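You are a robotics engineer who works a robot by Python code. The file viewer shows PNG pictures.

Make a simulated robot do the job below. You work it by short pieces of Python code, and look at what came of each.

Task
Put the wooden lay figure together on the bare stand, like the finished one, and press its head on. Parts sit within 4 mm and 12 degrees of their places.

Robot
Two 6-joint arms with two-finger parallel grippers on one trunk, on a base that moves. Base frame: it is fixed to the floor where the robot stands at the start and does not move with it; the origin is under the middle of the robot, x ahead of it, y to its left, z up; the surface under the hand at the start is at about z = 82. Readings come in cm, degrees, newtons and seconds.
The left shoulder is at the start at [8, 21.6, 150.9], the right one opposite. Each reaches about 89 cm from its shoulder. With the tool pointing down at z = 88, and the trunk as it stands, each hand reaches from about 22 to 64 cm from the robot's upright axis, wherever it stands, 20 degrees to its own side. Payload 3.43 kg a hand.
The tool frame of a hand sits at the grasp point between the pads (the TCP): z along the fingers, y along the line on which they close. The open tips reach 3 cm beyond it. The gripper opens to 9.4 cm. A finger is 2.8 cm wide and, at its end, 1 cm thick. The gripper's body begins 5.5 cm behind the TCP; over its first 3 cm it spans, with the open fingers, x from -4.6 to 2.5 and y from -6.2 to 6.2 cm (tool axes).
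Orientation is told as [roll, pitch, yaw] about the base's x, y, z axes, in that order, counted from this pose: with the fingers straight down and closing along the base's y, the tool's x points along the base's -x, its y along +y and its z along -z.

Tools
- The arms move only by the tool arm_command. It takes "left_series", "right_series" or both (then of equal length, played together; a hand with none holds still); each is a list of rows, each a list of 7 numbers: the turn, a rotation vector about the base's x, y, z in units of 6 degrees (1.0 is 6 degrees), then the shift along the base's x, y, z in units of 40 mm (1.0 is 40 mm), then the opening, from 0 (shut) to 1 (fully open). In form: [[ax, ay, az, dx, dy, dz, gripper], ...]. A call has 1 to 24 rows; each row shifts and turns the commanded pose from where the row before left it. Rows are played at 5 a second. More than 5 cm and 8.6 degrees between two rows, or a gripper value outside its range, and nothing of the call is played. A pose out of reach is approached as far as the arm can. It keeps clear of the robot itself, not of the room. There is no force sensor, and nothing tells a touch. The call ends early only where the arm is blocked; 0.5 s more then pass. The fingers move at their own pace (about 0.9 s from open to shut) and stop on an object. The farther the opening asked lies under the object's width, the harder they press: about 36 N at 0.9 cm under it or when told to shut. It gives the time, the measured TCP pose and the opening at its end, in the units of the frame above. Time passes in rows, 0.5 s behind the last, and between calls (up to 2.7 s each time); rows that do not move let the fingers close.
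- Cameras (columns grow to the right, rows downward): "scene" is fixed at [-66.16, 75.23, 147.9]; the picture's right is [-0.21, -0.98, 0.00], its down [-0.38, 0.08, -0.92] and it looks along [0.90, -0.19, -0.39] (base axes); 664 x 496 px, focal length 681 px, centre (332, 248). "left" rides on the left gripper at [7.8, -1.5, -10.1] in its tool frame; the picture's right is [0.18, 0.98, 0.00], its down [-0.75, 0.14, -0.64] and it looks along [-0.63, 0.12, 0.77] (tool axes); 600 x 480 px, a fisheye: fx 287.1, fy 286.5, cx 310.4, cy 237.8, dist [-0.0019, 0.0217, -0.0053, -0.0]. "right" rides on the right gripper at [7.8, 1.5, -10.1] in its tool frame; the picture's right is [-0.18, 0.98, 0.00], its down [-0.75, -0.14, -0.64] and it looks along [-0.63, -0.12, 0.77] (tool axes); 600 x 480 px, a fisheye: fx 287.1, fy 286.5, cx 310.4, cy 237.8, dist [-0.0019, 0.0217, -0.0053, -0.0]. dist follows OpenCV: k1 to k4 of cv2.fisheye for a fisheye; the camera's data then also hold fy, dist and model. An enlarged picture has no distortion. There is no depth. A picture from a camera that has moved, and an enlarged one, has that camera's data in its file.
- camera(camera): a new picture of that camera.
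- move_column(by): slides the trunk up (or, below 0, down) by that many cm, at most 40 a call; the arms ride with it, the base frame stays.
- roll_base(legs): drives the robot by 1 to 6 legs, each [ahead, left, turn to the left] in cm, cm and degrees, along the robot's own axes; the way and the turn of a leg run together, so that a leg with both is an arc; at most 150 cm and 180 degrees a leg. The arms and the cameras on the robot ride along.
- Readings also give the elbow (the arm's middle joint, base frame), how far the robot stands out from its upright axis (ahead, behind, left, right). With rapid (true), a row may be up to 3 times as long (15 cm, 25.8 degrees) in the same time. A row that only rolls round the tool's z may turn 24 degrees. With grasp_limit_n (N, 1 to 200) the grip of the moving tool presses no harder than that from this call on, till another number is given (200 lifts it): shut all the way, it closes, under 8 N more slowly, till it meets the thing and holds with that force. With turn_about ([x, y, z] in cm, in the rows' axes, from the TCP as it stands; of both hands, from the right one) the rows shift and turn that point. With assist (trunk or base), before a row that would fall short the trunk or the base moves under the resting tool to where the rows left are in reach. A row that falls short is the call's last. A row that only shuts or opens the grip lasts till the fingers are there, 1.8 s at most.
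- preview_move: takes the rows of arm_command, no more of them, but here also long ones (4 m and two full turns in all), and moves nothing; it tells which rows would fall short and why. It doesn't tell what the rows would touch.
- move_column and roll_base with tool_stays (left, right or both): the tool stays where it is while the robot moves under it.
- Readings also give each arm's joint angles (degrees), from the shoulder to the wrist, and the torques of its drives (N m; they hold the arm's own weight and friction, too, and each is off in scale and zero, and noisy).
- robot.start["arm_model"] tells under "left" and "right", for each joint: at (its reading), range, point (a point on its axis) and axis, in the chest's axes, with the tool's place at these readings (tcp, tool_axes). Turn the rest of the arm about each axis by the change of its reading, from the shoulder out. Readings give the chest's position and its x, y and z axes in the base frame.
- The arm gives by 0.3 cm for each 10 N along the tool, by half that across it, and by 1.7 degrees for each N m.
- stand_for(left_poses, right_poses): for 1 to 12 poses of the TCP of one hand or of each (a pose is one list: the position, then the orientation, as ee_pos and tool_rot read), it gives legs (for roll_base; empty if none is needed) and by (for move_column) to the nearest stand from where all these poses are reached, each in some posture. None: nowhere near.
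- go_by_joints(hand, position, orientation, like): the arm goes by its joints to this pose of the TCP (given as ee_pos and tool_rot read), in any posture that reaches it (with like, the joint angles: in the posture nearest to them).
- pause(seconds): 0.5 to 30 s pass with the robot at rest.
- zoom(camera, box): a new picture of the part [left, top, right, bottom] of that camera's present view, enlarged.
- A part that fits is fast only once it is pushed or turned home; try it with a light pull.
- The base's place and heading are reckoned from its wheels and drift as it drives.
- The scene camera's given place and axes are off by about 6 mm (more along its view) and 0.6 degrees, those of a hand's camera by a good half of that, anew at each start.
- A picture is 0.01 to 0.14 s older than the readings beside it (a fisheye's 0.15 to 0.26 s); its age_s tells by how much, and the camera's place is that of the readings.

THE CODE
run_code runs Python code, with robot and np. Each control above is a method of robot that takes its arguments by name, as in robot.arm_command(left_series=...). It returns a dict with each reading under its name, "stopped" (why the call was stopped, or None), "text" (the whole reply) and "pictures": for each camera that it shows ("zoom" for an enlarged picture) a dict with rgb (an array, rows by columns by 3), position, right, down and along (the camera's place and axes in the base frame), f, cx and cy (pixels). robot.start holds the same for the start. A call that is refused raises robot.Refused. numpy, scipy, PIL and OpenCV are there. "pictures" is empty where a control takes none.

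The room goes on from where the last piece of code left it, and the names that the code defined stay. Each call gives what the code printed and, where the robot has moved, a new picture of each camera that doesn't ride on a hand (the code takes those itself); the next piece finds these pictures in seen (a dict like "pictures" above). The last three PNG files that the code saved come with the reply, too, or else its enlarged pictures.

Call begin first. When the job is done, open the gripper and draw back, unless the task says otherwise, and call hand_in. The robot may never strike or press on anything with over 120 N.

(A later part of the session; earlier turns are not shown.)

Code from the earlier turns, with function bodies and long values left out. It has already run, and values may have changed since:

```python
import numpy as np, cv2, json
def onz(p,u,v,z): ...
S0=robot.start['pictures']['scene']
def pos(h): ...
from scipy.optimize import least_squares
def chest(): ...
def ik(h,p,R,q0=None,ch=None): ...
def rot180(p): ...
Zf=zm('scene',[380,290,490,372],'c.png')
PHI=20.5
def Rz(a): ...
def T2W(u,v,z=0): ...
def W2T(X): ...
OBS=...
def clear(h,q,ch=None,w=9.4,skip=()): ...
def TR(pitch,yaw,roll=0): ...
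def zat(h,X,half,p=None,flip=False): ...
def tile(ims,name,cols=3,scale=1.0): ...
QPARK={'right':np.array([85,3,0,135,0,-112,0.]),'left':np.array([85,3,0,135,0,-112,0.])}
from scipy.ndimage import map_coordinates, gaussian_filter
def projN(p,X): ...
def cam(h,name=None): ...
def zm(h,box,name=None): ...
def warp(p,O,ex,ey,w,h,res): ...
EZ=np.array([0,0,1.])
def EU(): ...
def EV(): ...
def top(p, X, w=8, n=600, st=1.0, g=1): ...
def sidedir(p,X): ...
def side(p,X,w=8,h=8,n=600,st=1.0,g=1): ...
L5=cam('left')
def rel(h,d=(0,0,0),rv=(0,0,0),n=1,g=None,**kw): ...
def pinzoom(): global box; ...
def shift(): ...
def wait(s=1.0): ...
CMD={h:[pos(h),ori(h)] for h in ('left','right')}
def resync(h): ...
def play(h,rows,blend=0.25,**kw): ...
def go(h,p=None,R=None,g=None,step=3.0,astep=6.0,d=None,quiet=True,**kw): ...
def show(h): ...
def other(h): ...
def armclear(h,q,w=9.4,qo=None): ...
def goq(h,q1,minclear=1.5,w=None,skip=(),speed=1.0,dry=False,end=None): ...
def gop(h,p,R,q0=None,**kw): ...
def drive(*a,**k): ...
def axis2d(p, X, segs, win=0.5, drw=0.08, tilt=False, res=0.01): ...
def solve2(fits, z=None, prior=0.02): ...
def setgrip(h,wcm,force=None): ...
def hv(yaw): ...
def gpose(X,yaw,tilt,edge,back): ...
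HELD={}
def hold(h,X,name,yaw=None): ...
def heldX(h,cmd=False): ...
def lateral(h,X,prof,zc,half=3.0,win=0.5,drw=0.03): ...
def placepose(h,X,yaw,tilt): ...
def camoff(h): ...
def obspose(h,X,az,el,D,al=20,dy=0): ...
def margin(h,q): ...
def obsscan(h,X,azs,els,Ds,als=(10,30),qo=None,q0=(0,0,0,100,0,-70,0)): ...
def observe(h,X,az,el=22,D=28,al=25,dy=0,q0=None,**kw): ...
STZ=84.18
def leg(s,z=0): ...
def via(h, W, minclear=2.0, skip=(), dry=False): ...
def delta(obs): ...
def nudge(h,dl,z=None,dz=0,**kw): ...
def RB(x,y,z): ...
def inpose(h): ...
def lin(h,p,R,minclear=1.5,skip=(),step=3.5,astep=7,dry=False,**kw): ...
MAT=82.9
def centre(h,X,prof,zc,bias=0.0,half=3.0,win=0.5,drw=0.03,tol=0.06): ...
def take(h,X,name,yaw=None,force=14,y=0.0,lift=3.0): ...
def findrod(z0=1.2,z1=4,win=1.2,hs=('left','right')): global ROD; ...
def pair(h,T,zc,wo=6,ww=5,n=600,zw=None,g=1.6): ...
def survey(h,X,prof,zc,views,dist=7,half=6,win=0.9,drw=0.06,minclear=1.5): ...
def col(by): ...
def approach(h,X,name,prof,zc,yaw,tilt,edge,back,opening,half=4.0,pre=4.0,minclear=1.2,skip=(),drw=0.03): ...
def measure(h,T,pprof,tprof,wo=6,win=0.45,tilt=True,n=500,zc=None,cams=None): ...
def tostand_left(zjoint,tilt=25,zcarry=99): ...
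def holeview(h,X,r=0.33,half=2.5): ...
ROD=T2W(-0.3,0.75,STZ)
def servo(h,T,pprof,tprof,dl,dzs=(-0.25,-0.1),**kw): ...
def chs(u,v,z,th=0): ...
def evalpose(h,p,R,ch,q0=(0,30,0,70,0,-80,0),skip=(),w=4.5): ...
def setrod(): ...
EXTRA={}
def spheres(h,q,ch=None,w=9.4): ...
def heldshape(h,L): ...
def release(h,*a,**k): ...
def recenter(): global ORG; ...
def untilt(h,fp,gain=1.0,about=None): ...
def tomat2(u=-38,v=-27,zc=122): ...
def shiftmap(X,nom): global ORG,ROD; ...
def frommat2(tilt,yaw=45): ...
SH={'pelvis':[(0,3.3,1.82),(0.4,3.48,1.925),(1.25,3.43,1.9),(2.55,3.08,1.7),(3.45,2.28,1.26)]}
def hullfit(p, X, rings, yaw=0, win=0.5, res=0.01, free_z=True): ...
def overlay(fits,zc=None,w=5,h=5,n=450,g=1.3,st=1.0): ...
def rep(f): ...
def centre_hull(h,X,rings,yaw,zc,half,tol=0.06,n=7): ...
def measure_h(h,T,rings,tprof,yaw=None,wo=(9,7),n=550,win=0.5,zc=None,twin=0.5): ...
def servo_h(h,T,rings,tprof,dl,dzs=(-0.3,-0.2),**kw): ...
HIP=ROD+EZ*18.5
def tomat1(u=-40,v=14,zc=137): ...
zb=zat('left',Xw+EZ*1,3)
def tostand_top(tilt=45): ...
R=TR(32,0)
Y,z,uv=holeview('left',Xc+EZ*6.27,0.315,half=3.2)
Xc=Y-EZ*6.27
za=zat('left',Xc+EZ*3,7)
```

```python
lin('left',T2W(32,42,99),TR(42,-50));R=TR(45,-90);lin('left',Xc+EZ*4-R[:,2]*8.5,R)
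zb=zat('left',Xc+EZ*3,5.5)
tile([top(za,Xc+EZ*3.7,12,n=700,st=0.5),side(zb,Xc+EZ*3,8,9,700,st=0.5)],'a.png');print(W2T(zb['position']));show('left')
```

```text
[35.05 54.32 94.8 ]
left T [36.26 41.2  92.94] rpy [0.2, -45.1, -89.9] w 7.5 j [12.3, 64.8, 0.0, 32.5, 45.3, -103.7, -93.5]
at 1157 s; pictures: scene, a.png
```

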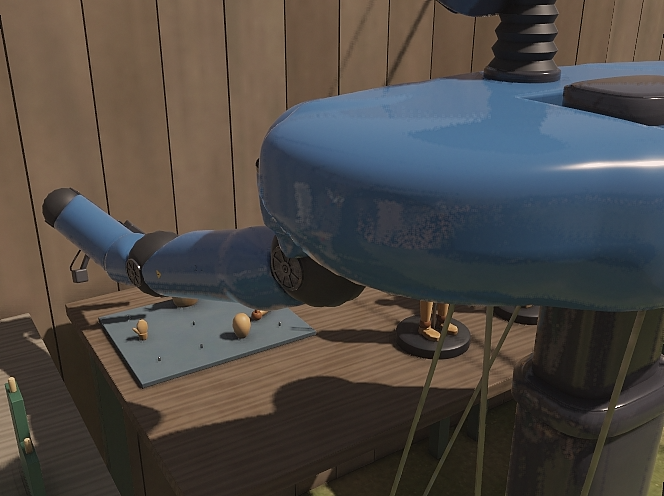

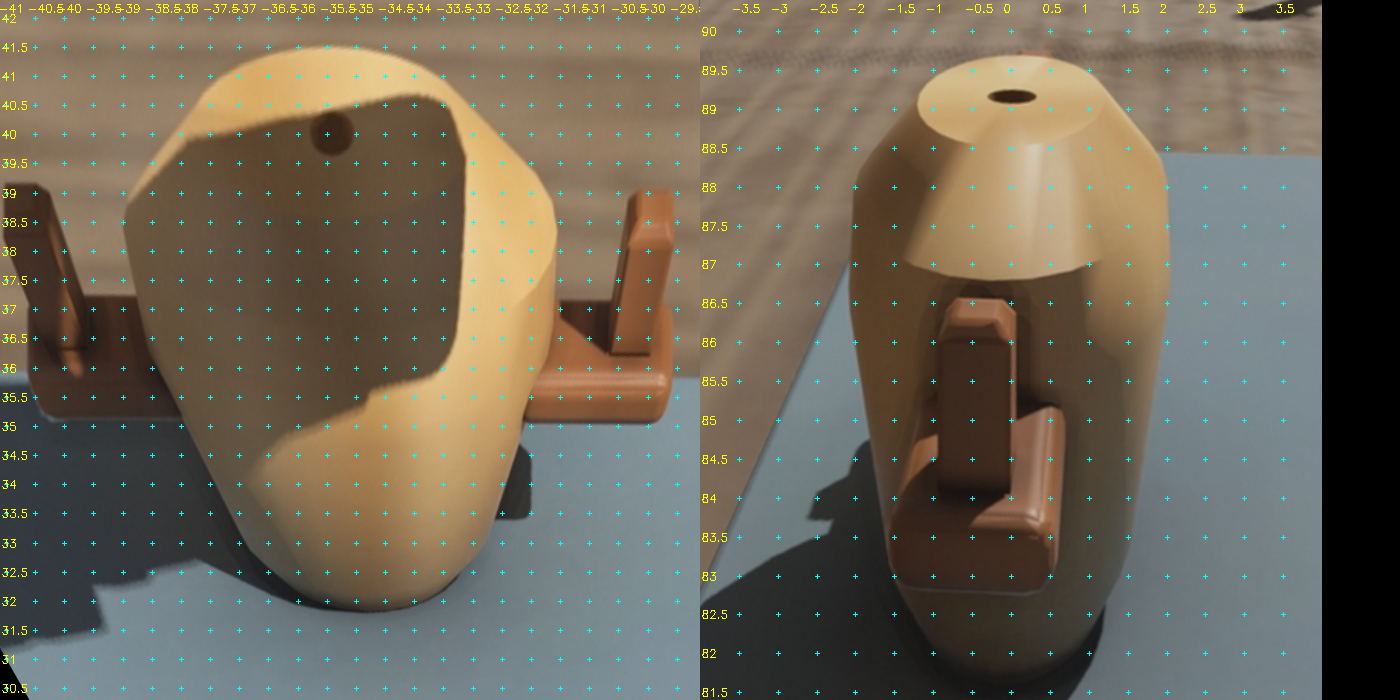

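```python
SH['chest']=[(0,2.15,1.31),(0.8,2.58,1.57),(3.7,3.36,2.05),(5.15,3.33,2.03),(6.27,2.0,1.21)]
fa=hullfit(za,Xc,SH['chest'],90);fb=hullfit(zb,Xc,SH['chest'],90);print(rep(fa));print(rep(fb))
Xc=solve2([fa,fb]);setgrip('left',6.2)
p,R=gpose(Xc,-90.5,45,3.3,-0.3)
lin('left',p,R,skip=('chest','chestbar','table'),step=1.0)
Xc,f=centre_hull('left',Xc,SH['chest'],90,3.2,4.8,n=10)
print('z err',(pos('left')-p)[2])
take('left',Xc,'chest',-90.5,force=12,lift=4);OBS.pop('chestbar')
heldshape('left',[(1.5,2.0),(4,2.2)]);HELD['left']['sph']+=[(HELD['left']['off']+HELD['left']['up']*4.2+HELD['left']['fw']*s,1.3) for s in (-4.5,-2.5,2.5,4.5)]
X=heldX('left');g=hullfit(zat('left',X+EZ*3.2,4.8),X,SH['chest'],90);print(rep(g))
tile([overlay([fa],None,11,9,450),overlay([f],None,8,9,450),overlay([g],None,8,9,450)],'a.png')
```

```text
dc 0.03 c0 0.15 dz 0.06 tilt -2.2 dr -0.05 good 0.56
dc -0.00 c0 -0.08 dz 0.31 tilt 1.4 dr -0.03 good 0.49
y -0.22 dc 0.14 c0 0.06 dz 0.36 tilt 1.4 dr -0.05 good 0.50
y 0.14 dc -0.18 c0 -0.26 dz 0.32 tilt 1.4 dr -0.04 good 0.52
y 0.13 dc 0.01 c0 -0.07 dz 0.31 tilt 1.3 dr -0.04 good 0.50
y -0.34 dc 0.22 c0 0.15 dz 0.26 tilt 1.2 dr -0.04 good 0.53
y -0.02 dc -0.06 c0 -0.13 dz 0.17 tilt 1.1 dr -0.04 good 0.60
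z err 0.10867965644035849
width 3.98
width 3.98 off [ 2.82 -0.04  5.43]
dc -0.20 c0 -0.05 dz 0.14 tilt -2.7 dr -0.02 good 0.40
at 1172 s; pictures: scene, a.png
```

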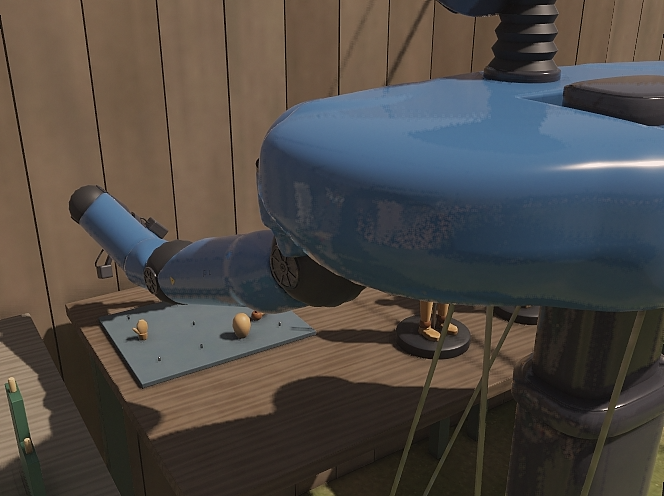

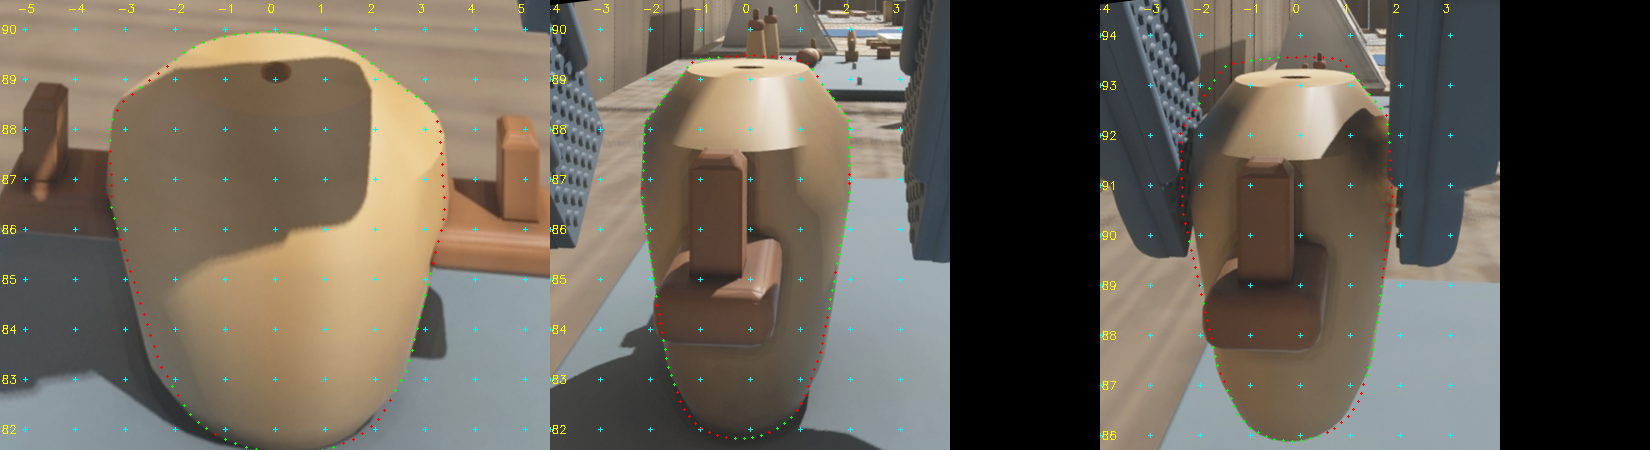

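```python
lin('left',T2W(31,40,100),TR(45,-55))
col(150.8-chest()[0][2])
lin('left',T2W(5,36,120),TR(45,-30))
drive(-64,W2T(chest()[0])[1]);drive(-75,5.5)
goq('right',[20,-2,0,126,0,-100,0],minclear=4);goq('right',[0,-10,0,125,0,-90,0],minclear=4);lin('right',*inpose('right'))
drive(-52,5.5)
lin('left',*placepose('left',ROD*[1,1,0]+EZ*119+EV()*9-EU()*3,-62,45))
observe('right',ROD*[1,1,0]+EZ*117.15,15.5,-17,25,30,q0=(-30,-35,0,133,-30,-35,30))
tile(findrod(26,28.5,win=1.5),'a.png')
p,R=placepose('left',ROD*[1,1,0]+EZ*118.8,-90,45);print(ik('left',p,R))
```

```text
chest z 150.29
Traceback (most recent call last):
  File "code141", line 4, in <module>
    lin('left',T2W(5,36,120),TR(45,-30))
    ~~~^^^^^^^^^^^^^^^^^^^^^^^^^^^^^^^^^
  File "code65", line 11, in lin
    if e>0.05: raise RuntimeError('unreachable at %.2f %s %.2f'%(s,q,e))
               ^^^^^^^^^^^^^^^^^^^^^^^^^^^^^^^^^^^^^^^^^^^^^^^^^^^^^^^^^
RuntimeError: unreachable at 1.00 [  5.07 -10.95   0.   147.    24.43 -96.34 -23.58] 0.31
at 1179 s; pictures: scene
```

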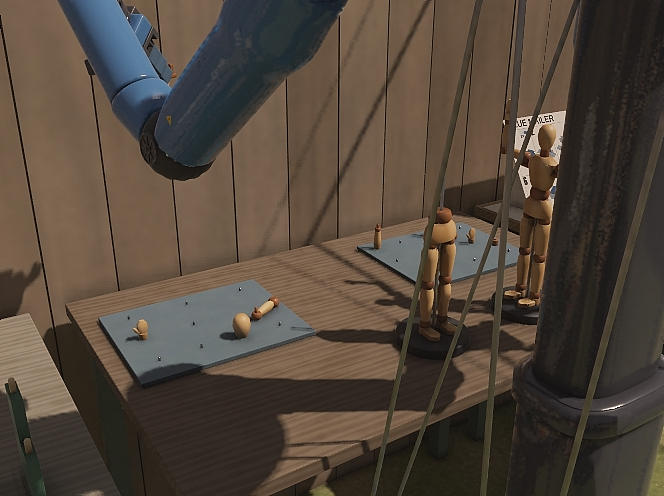

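```python
lin('left',T2W(12,38,120),TR(45,-30))
drive(-64,W2T(chest()[0])[1]);drive(-75,5.5)
goq('right',[20,-2,0,126,0,-100,0],minclear=4);goq('right',[0,-10,0,125,0,-90,0],minclear=4);lin('right',*inpose('right'))
drive(-52,5.5)
lin('left',*placepose('left',ROD*[1,1,0]+EZ*119+EV()*9-EU()*3,-60,45))
observe('right',ROD*[1,1,0]+EZ*117.15,15.5,-17,25,30,q0=(-30,-35,0,133,-30,-35,30))
tile(findrod(26,28.5,win=1.5),'a.png')
p,R=placepose('left',ROD*[1,1,0]+EZ*118.8,-90,45);print(ik('left',p,R))
```

```text
drive [[-27.3, -0.0, 0.0]] (9.5, 'figh1/fore')
base at [-63.97  19.98 150.37] 20.609692937532063
drive [[-11.2, -14.5, 0.0]] (27.4, 'rod/held')
base at [-75.16   5.57 150.43] 20.941659562707034
drive [[23.0, -0.5, 0.0]] (10.6, 'figarms/body')
base at [-51.97   5.67 150.3 ] 21.52372613780912
rod [-0.11  0.17 84.18] [-0.29, 0.01] [0.33, 0.31]
(array([ -14.79,   27.65,    0.  ,  105.65,   47.47, -111.25,  -49.32]), 5.668330028015487e-10)
at 1206 s; pictures: scene, a.png
```

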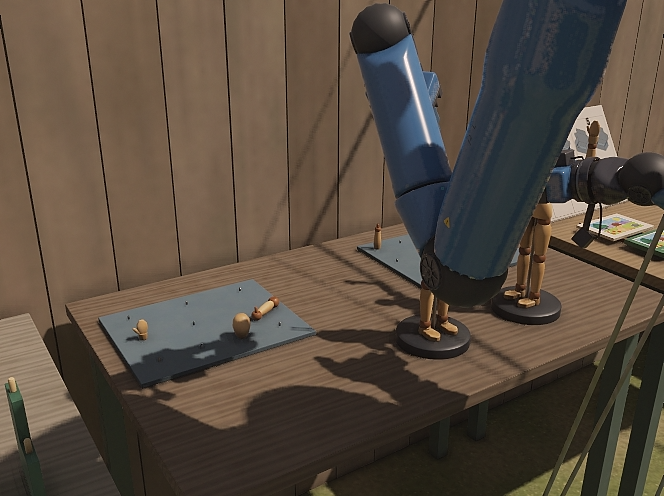

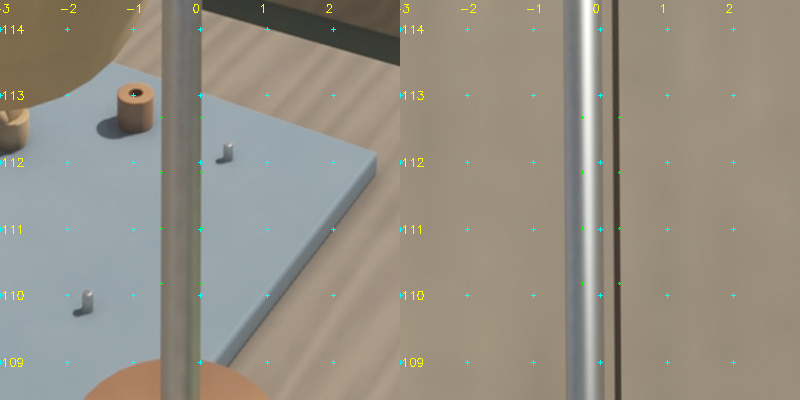

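```python
ROD=solve2([dict(X=T2W(-0.4,0.1,STZ),e=sidedir(cam(h),ROD)[0],dc=d) for h,d in (('left',-0.29),('right',-0.24))]);print(W2T(ROD))
lin('right',*obspose('right',ROD*[1,1,0]+EZ*118,10.5,-15,26,30))
b=findrod(26,28.5,win=0.3);recenter();TOP=ROD*[1,1,0]+EZ*117.15
lin('left',*placepose('left',TOP+EZ*2.0+EV()*3,-80,45),minclear=0.3)
lin('left',*placepose('left',TOP+EZ*1.8,-90,45),minclear=0.0)
go('left',*placepose('left',TOP+EZ*1.1,-90,45),step=0.6)
o=zat('right',TOP+EZ*3,7);w=zat('left',TOP+EZ*3,5.5)
tile([side(o,TOP+EZ*3,12,10,750,st=0.5,g=1.4),side(w,TOP+EZ*3,7,10,750,st=0.5,g=1.4)],'a.png');tile(b,'b.png',scale=0.6);print(W2T(heldX('left')))
```

```text
[-0.23  0.4  84.18]
rod [-0.24  0.38 84.18] [0.01, 0.01] [0.32, 0.15]
[ -0.43   0.22 118.36]
at 1212 s; pictures: scene, a.png, b.png
```

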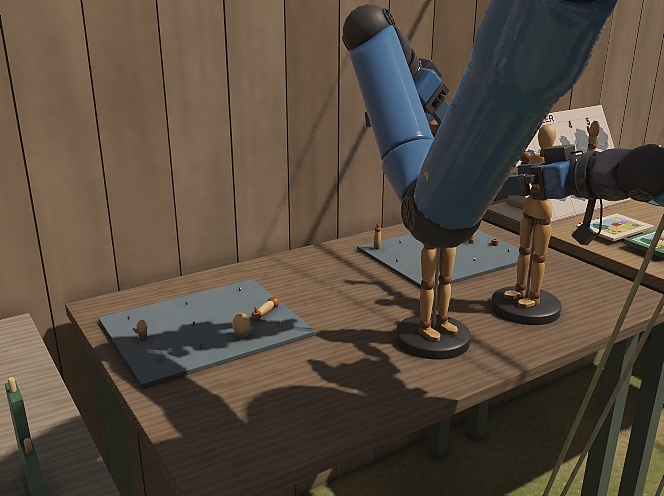

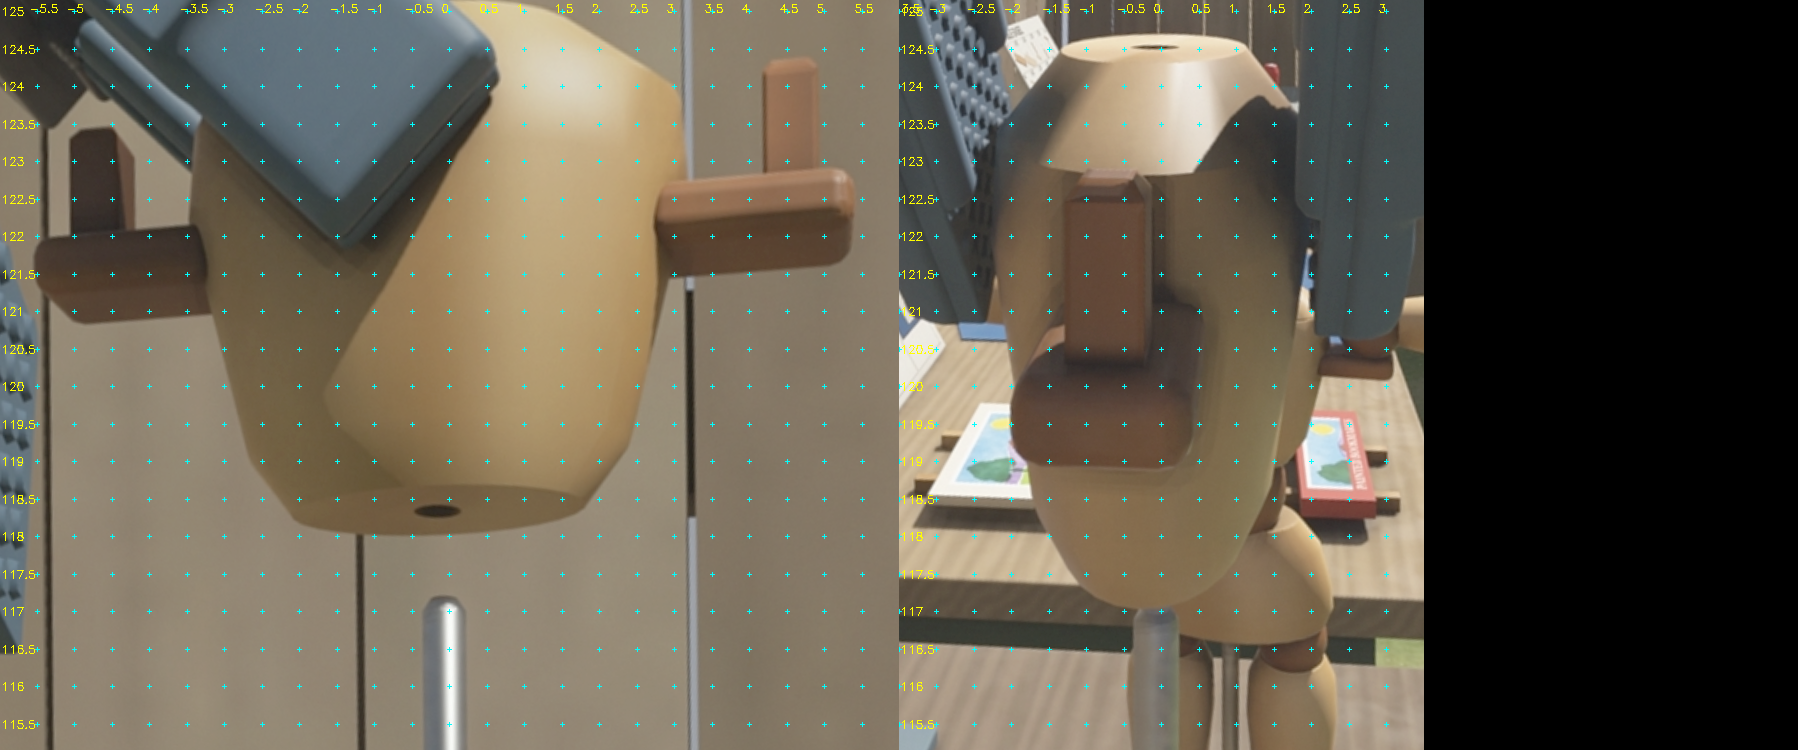

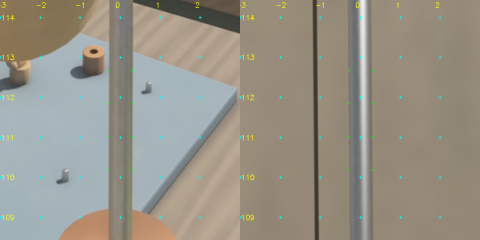

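```python
SH['chest']=[(0,1.95,1.19),(0.9,2.52,1.54),(3.75,3.33,2.03),(5.15,3.3,2.0),(6.2,2.0,1.21)]
def hole_c(z,X,r,win=0.35):
    # lateral position of a grazing hole: darkest blob in the rectified side view
    e,d=sidedir(z,X);im,a,b=warp(z,X,e,EZ,2*(r+win),2*win+0.3,0.01);g=gaussian_filter(im.astype(float)[...,0],1.0)
    j,i=np.unravel_index(gaussian_filter(g,(2,12)).argmin(),g.shape);thr=(g[j,i]+np.median(g[max(j-12,0):j+13]))/2
    from scipy.ndimage import label
    L,n=label(g<thr);m=L==L[j,i];xs=np.where(m.any(0))[0];ys=np.where(m.any(1))[0]
    return (a[xs[0]]+a[xs[-1]])/2,(b[ys[0]]+b[ys[-1]])/2,a[xs[-1]]-a[xs[0]]
def measure_holes(h,T,height,r=0.32,band=(-3.3,-1.3),zoomw=5.0):
    X=heldX(h);o=zat(other(h),T+EZ*0.3,3.2);w=zat(h,T+EZ*(height/2-0.5),zoomw)
    so,zo,wo_=hole_c(o,X,r);sw,zw,ww=hole_c(w,X+EZ*height,r)
    ro=axis2d(o,T,[(*band,0.3,0.3)],win=0.3,drw=0.02);rw=axis2d(w,T,[(*band,0.3,0.3)],win=0.3,drw=0.02)
    a=(X-T)@ro['e']+so-ro['dc'];b=(X-T)@rw['e']+sw-rw['dc'];dl=delta([(o,T,a),(w,T,b)])
    print('obs %.2f (rod %.2f, w %.2f) work %.2f (rod %.2f, w %.2f)'%(a,ro['dc'],wo_,b,rw['dc'],ww),'uv',(Rz(-PHI)@dl)[:2],'bottom',round(X[2]+zo,2))
    tile([overlay([ro],T[2]+0.3,5,5,450,st=0.5),overlay([rw],T[2]+height/2-0.3,5,height+3.5,450,st=0.5)],'a.png');return dl
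est=[]
for dz in (0,-0.4,-0.3):
    if est: p=np.mean(est,0);p[2]=CMD['left'][0][2]+dz;go('left',p,step=0.5,blend=0)
    dl=measure_holes('left',TOP,6.2,zoomw=5.5);est.append(pos('left')-dl)
print(np.round([W2T(e)[:2] for e in est],2).tolist())
```

```text
obs -0.11 (rod -0.06, w 0.59) work -0.38 (rod -0.08, w 0.33) uv [0.37 0.18] bottom 118.34
obs -0.08 (rod -0.06, w 0.59) work -0.06 (rod -0.03, w 0.31) uv [0.05 0.09] bottom 117.92
obs -0.13 (rod -0.06, w 0.58) work 0.00 (rod 0.07, w 0.34) uv [-0.02  0.13] bottom 117.58
[[-0.8, 1.89], [-0.89, 2.02], [-0.87, 1.96]]
at 1214 s; pictures: scene, a.png
```

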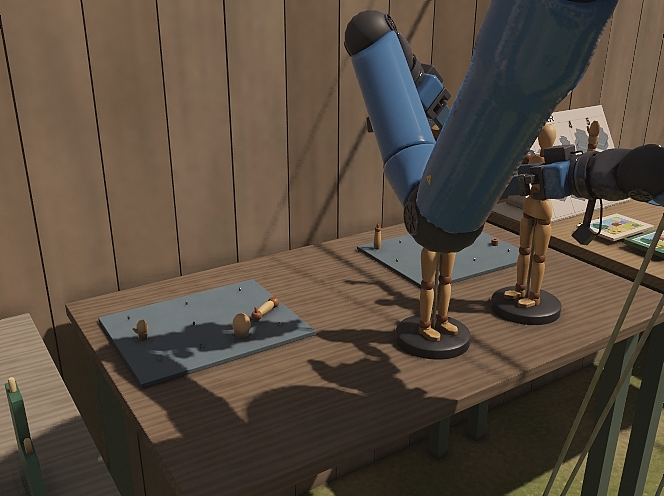

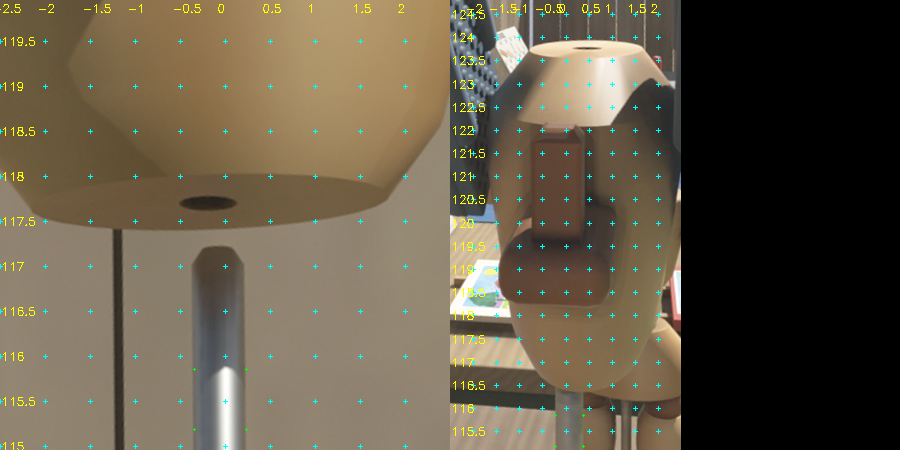

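```python
dl=delta([(cam('right'),TOP,-0.12),(cam('left'),TOP,0.38)])
nudge('left',dl,dz=0.1)
dl,Xt,fp=measure_h('left',TOP,SH['chest'],[(-3.5,-1.5,0.3,0.3)],wo=(10,10),n=700,zc=120.3,twin=0.3,win=0.35)
```

```text
right part -0.22 dc -0.01 c0 -0.04 dz -0.01 tilt 0.6 dr -0.02 good 0.53 | peg -0.07 (s 0.16)
left part 0.04 dc 0.00 c0 -0.03 dz -0.06 tilt 0.5 dr 0.00 good 0.60 | peg 0.07 (s 0.20)
delta uv [0.02 0.16] read-cmd [0.02 0.06 0.04] bottom z (observer) 117.71
at 1215 s; pictures: scene, a.png
```

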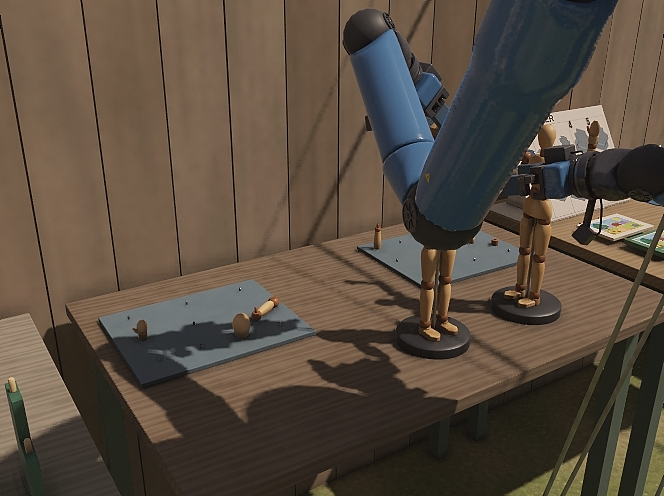

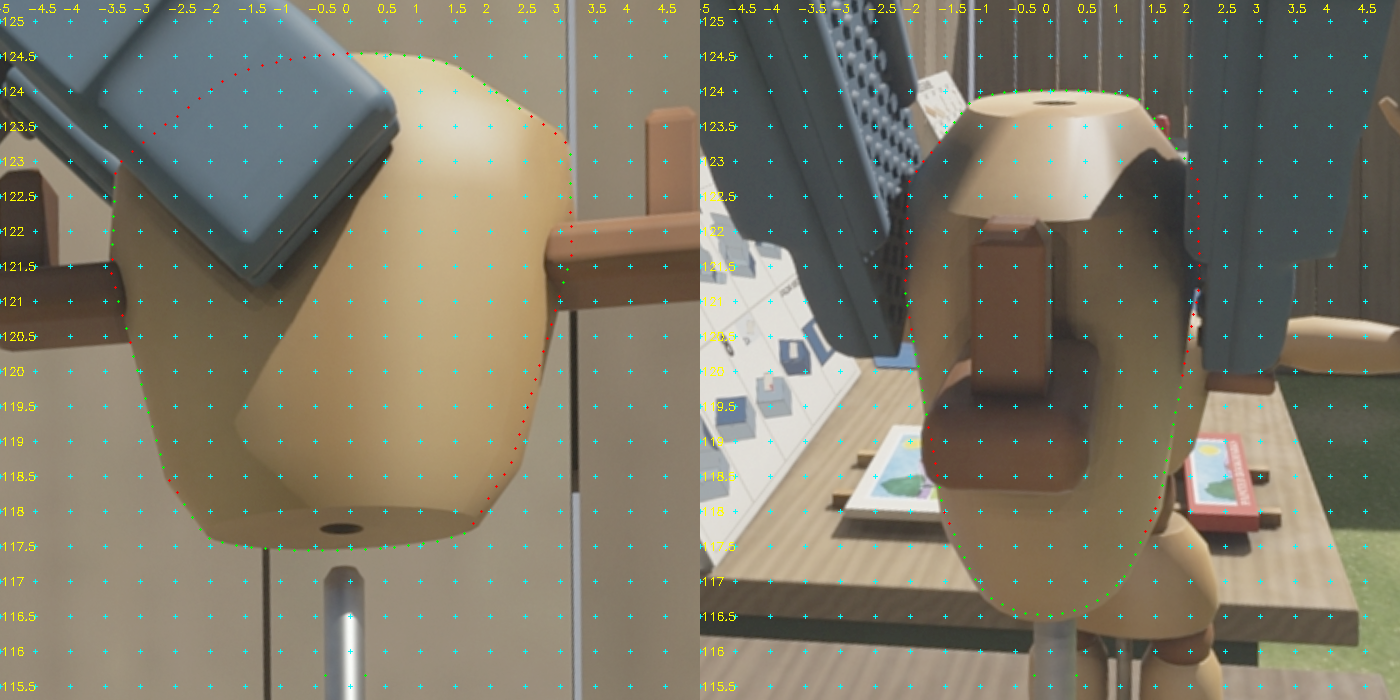

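```python
dl=delta([(fp[0]['p'],TOP,-0.05),(fp[1]['p'],TOP,-0.02)]);e=pos('left')-dl;t=W2T(e);print(t,W2T(CMD['left'][0]))
p=T2W(t[0],(t[1]+1.96)/2,CMD['left'][0][2]-0.2);go('left',p,blend=0)
go('left',d=-EZ*1.1,step=0.15,blend=0)
dl,Xt,fp=measure_h('left',TOP,SH['chest'],[(-4.8,-2.8,0.3,0.3)],wo=(10,10),n=550,zc=119,twin=0.3,win=0.35)
```

```text
[ -0.5    2.05 123.56] [ -0.51   2.04 123.52]
right part -0.17 dc -0.01 c0 -0.03 dz -0.01 tilt 0.3 dr -0.02 good 0.53 | peg -0.05 (s 0.16)
left part 0.03 dc 0.01 c0 -0.03 dz 0.10 tilt 0.7 dr 0.02 good 0.52 | peg 0.04 (s 0.21)
delta uv [-0.    0.12] read-cmd [0.01 0.07 0.  ] bottom z (observer) 116.37
at 1218 s; pictures: scene, a.png
```

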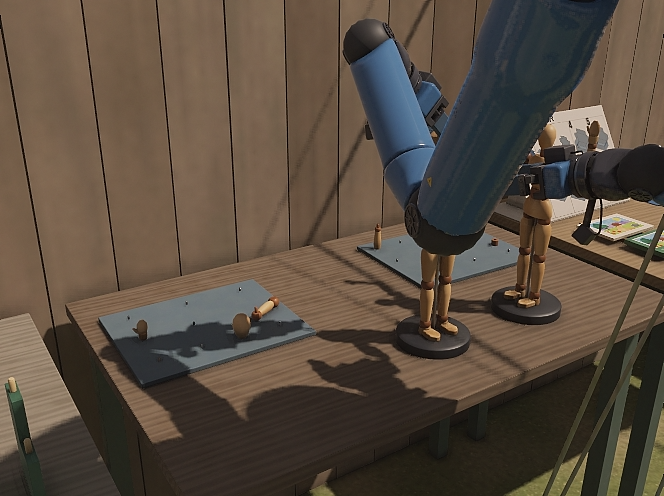

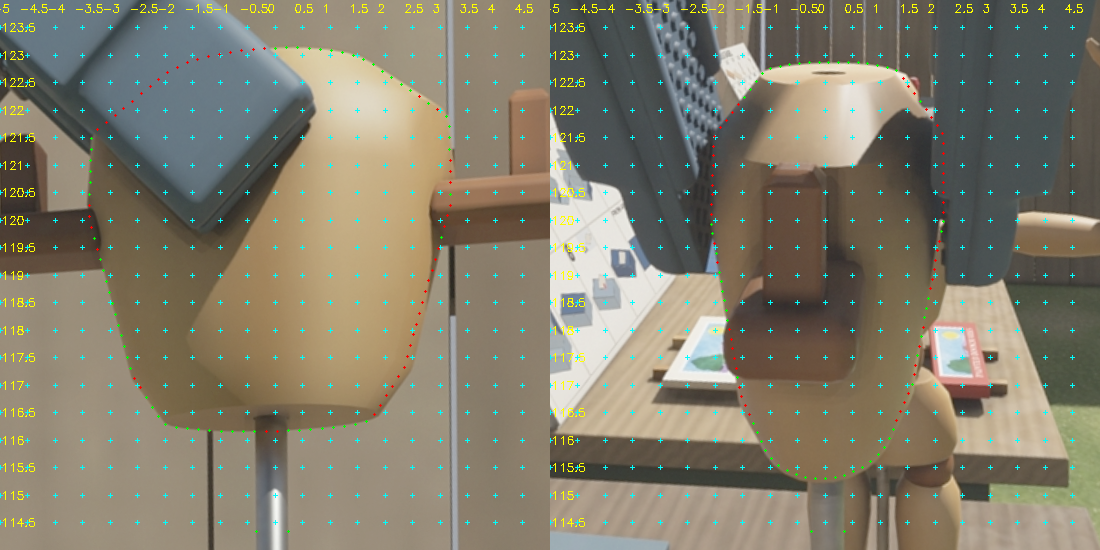

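```python
for k in range(3):
    go('left',d=-EZ*2.45,step=0.25,blend=0)
    X=heldX('left');o=zat('right',X+EZ*2,6.5);a=hullfit(o,X,SH['chest'],90,win=0.35)
    b=hullfit(zat('right',HIP+EZ*1.7,4.5),ROD+EZ*18.45,SH['pelvis'],90,win=0.35)
    print(round(X[2],2),'chest',rep(a),'| pelvis',rep(b),Rz(-PHI)@(pos('left')-CMD['left'][0]))
    if abs(a['dz'])>0.3 or (pos('left')-CMD['left'][0])[2]>0.3: break
tile([overlay([a],X[2]+2,11,10,600,st=0.5)],'a.png')
```

```text
113.67 chest dc 0.04 c0 -0.02 dz 0.06 tilt 0.9 dr -0.01 good 0.50 | pelvis dc 0.06 c0 0.08 dz 0.08 tilt -0.8 dr -0.03 good 0.72 [-0.06  0.04 -0.26]
111.34 chest dc 0.12 c0 0.09 dz 0.03 tilt 0.5 dr -0.02 good 0.47 | pelvis dc 0.06 c0 0.08 dz 0.07 tilt -0.9 dr -0.03 good 0.71 [-0.1   0.14 -0.14]
108.82 chest dc -0.06 c0 -0.08 dz 0.09 tilt 0.4 dr -0.02 good 0.54 | pelvis dc 0.07 c0 0.09 dz 0.08 tilt -0.8 dr -0.03 good 0.74 [-0.06 -0.07 -0.21]
at 1227 s; pictures: scene, a.png
```

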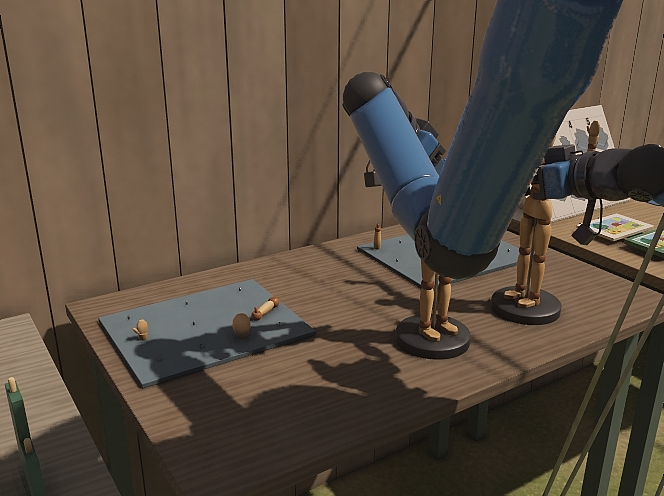

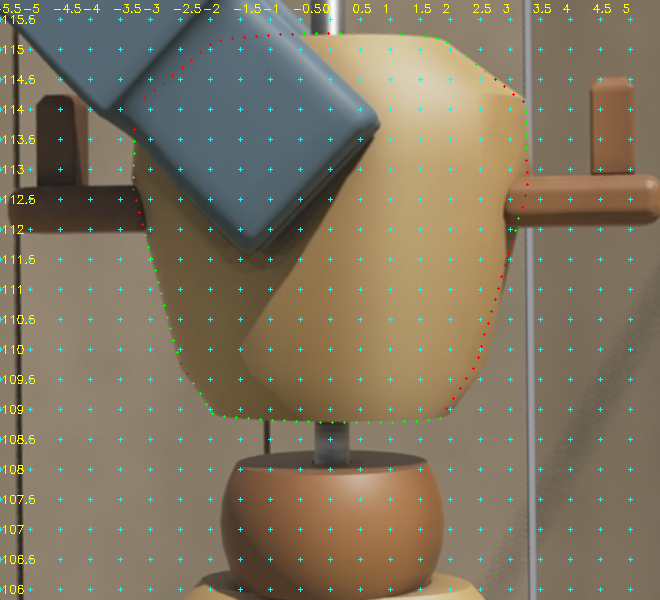

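```python
def lineang(p,A,B,win=1.0,n=60,res=0.02):
    # fit a straight edge near segment A-B (horizontal); returns angle error (deg, ccw) and offset
    A=np.array(A);B=np.array(B);L=np.linalg.norm(B-A);t=(B-A)/L;nn=np.cross(EZ,t);s=np.linspace(0,L,n);o=np.arange(-win,win,res)
    P=A+s[:,None,None]*t+o[None,:,None]*nn;uv=projN(p,P.reshape(-1,3)).reshape(n,len(o),2).astype(np.float32)
    im=np.log(cv2.remap(np.ascontiguousarray(p['rgb']).astype(np.float32),uv[...,0],uv[...,1],cv2.INTER_LINEAR)+12)
    g=gaussian_filter(im,(0.5,2,0),order=(0,1,0));m=g.mean(2,keepdims=True);G=np.sqrt(0.3*m[...,0]**2+6*((g-m)**2).sum(2))
    off=o[G.argmax(1)];r=least_squares(lambda x:off-x[0]-x[1]*(s-L/2),[np.median(off),0],loss='cauchy',f_scale=0.04)
    return round(float(np.degrees(np.arctan(r.x[1]))),2),round(float(r.x[0]),2),round(float((np.abs(r.fun)<0.08).mean()),2)
# scene camera, first pictures: pins against table and mat edges
a=onz(Zf,270.5,234,85.1);b=onz(Zf,373.5,198.5,85.1);print('pins (scene)',np.degrees(np.arctan2(*(a-b)[1::-1]))-90,np.linalg.norm(a-b))
print('table front edge (scene)',20.5+lineang(S0,onz(S0,560,365,82),onz(S0,250,484,82),win=3,res=0.05)[0]*0, [np.degrees(np.arctan2(*(onz(S0,*q,82.85)-onz(S0,*r_,82.85))[1::-1]))-90 for q,r_ in [((143,385),(316,329)),((425,284),(517,260))]])
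Zs=zm('scene',[130,300,330,400])
A=onz(Zs,60,315,82.85)
tile([top(Zs,T2W(13,38,82.85),36,n=600,st=2),top(L5,np.array([41,33.3,82])+Rz(PHI)@np.array([0,-15,0]),50,n=600,st=5),top(cam('left'),T2W(0,-25,82),50,n=600,st=5)],'a.png')
```

```text
pins (scene) 20.74538554973479 4.160350188320245
table front edge (scene) 20.5 [np.float64(21.644494752101963), np.float64(17.28083870126018)]
at 1227 s; pictures: a.png
```

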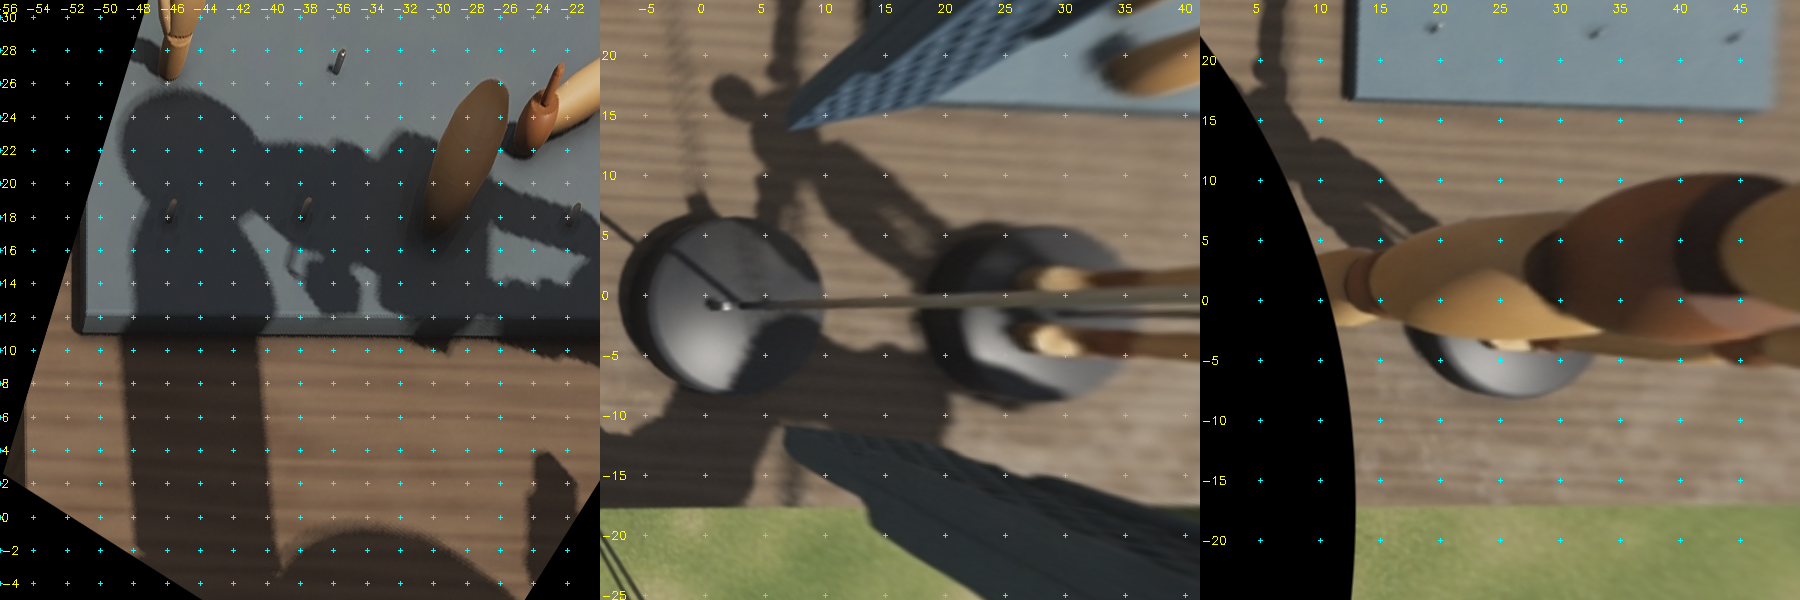

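```python
O0=np.array([41,33.3,0.]);print('edge then',lineang(L5,O0+Rz(PHI)@np.array([-17.5,5,82]),O0+Rz(PHI)@np.array([-17.5,-12,82])))
def edgenow(h,v0=-14,v1=-48):
    z=zat(h,T2W(-17,(v0+v1)/2,82),22);return lineang(z,T2W(-17.2,v0,82),T2W(-17.2,v1,82)),lineang(cam(h),T2W(-17.2,v0,82),T2W(-17.2,v1,82))
print('edge now',edgenow('left'))
X=heldX('left');w=zat('left',X+EZ*4.6+EV()*3,3.0)
Pn=ROD*[1,1,0]+EV()*4.65+EZ*(X[2]+3.9);f=axis2d(w,Pn,[(0.25,1.2,0.39,0.39)],win=0.4,drw=0.04)
r_=axis2d(w,ROD*[1,1,0]+EZ*(X[2]+6.3),[(0.3,1.6,0.3,0.3)],win=0.4,drw=0.02);print('near peg',f['dc'],f['dr'],'rod',r_['dc'],'yaw deg',np.degrees((f['dc']-r_['dc'])/4.65))
tile([overlay([f],None,4,4,400,st=0.5),overlay([r_],None,4,4,400,st=0.5)],'a.png');show('left')
```

```text
edge then (-0.25, 0.26, 0.68)
edge now ((0.38, 0.15, 1.0), (0.09, 0.08, 0.82))
near peg 0.04000000000000037 -0.019999999999999997 rod 0.060000000000000386 yaw deg -0.246433460271322
left T [ -0.55   1.94 114.66] rpy [0.3, -44.9, -90.2] w 3.98 j [-14.3, 19.6, 0.0, 98.5, 44.5, -100.9, -61.2]
at 1227 s; pictures: a.png
```

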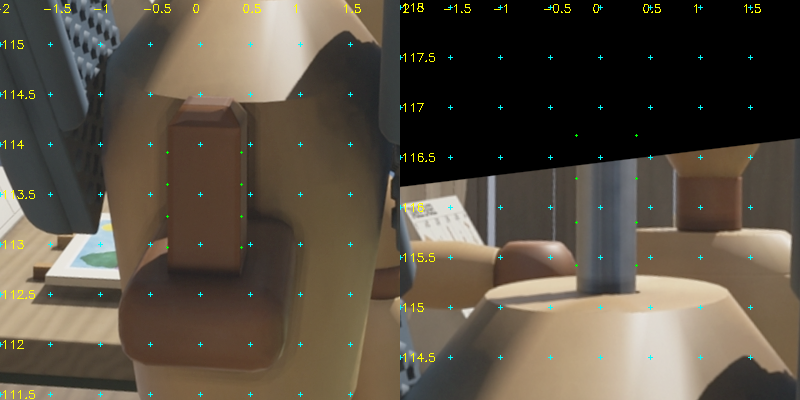

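```python
def turn(h,deg,X,**kw):
    Q=Rz(deg);X=np.array(X,float);return go(h,X+Q@(CMD[h][0]-X),Q@CMD[h][1],blend=0,**kw)
turn('left',0.8,heldX('left',True))
go('left',d=-EZ*0.85,step=0.15,blend=0)
print((pos('left')-CMD['left'][0])[2])
release('left',6.2,6,5)
CH=ROD*[1,1,0]+EZ*108.15
o=zat('right',CH+EZ*3,7);a=hullfit(o,CH,SH['chest'],90,win=0.35);print(rep(a))
w=zat('left',CH+EZ*5.5+EV()*2,4.5)
Pn=CH+Rz(0.5)@EV()*4.65+EZ*3.9;f=axis2d(w,Pn,[(0.25,1.2,0.39,0.39)],win=0.4,drw=0.04)
r_=axis2d(w,CH+EZ*6.3,[(0.3,2.0,0.3,0.3)],win=0.4,drw=0.02);print('yaw deg',np.degrees((f['dc']-r_['dc'])/4.65))
tile([side(o,CH+EZ*3.5,12,12,600,st=1),rot180(w)],'a.png')
EXTRA['chestA']=((0,-1.2,110),(0,1.2,110),2.2);EXTRA['chestB']=((0,-1.3,112.5),(0,1.3,112.5),2.2);EXTRA['brk']=((0,-4.6,112.6),(0,4.6,112.6),1.2);setrod()
```

```text
-0.07689645753841035
dc -0.05 c0 -0.04 dz -0.08 tilt -0.3 dr 0.00 good 0.66
yaw deg 0.36965019040698305
at 1235 s; pictures: scene, a.png
```

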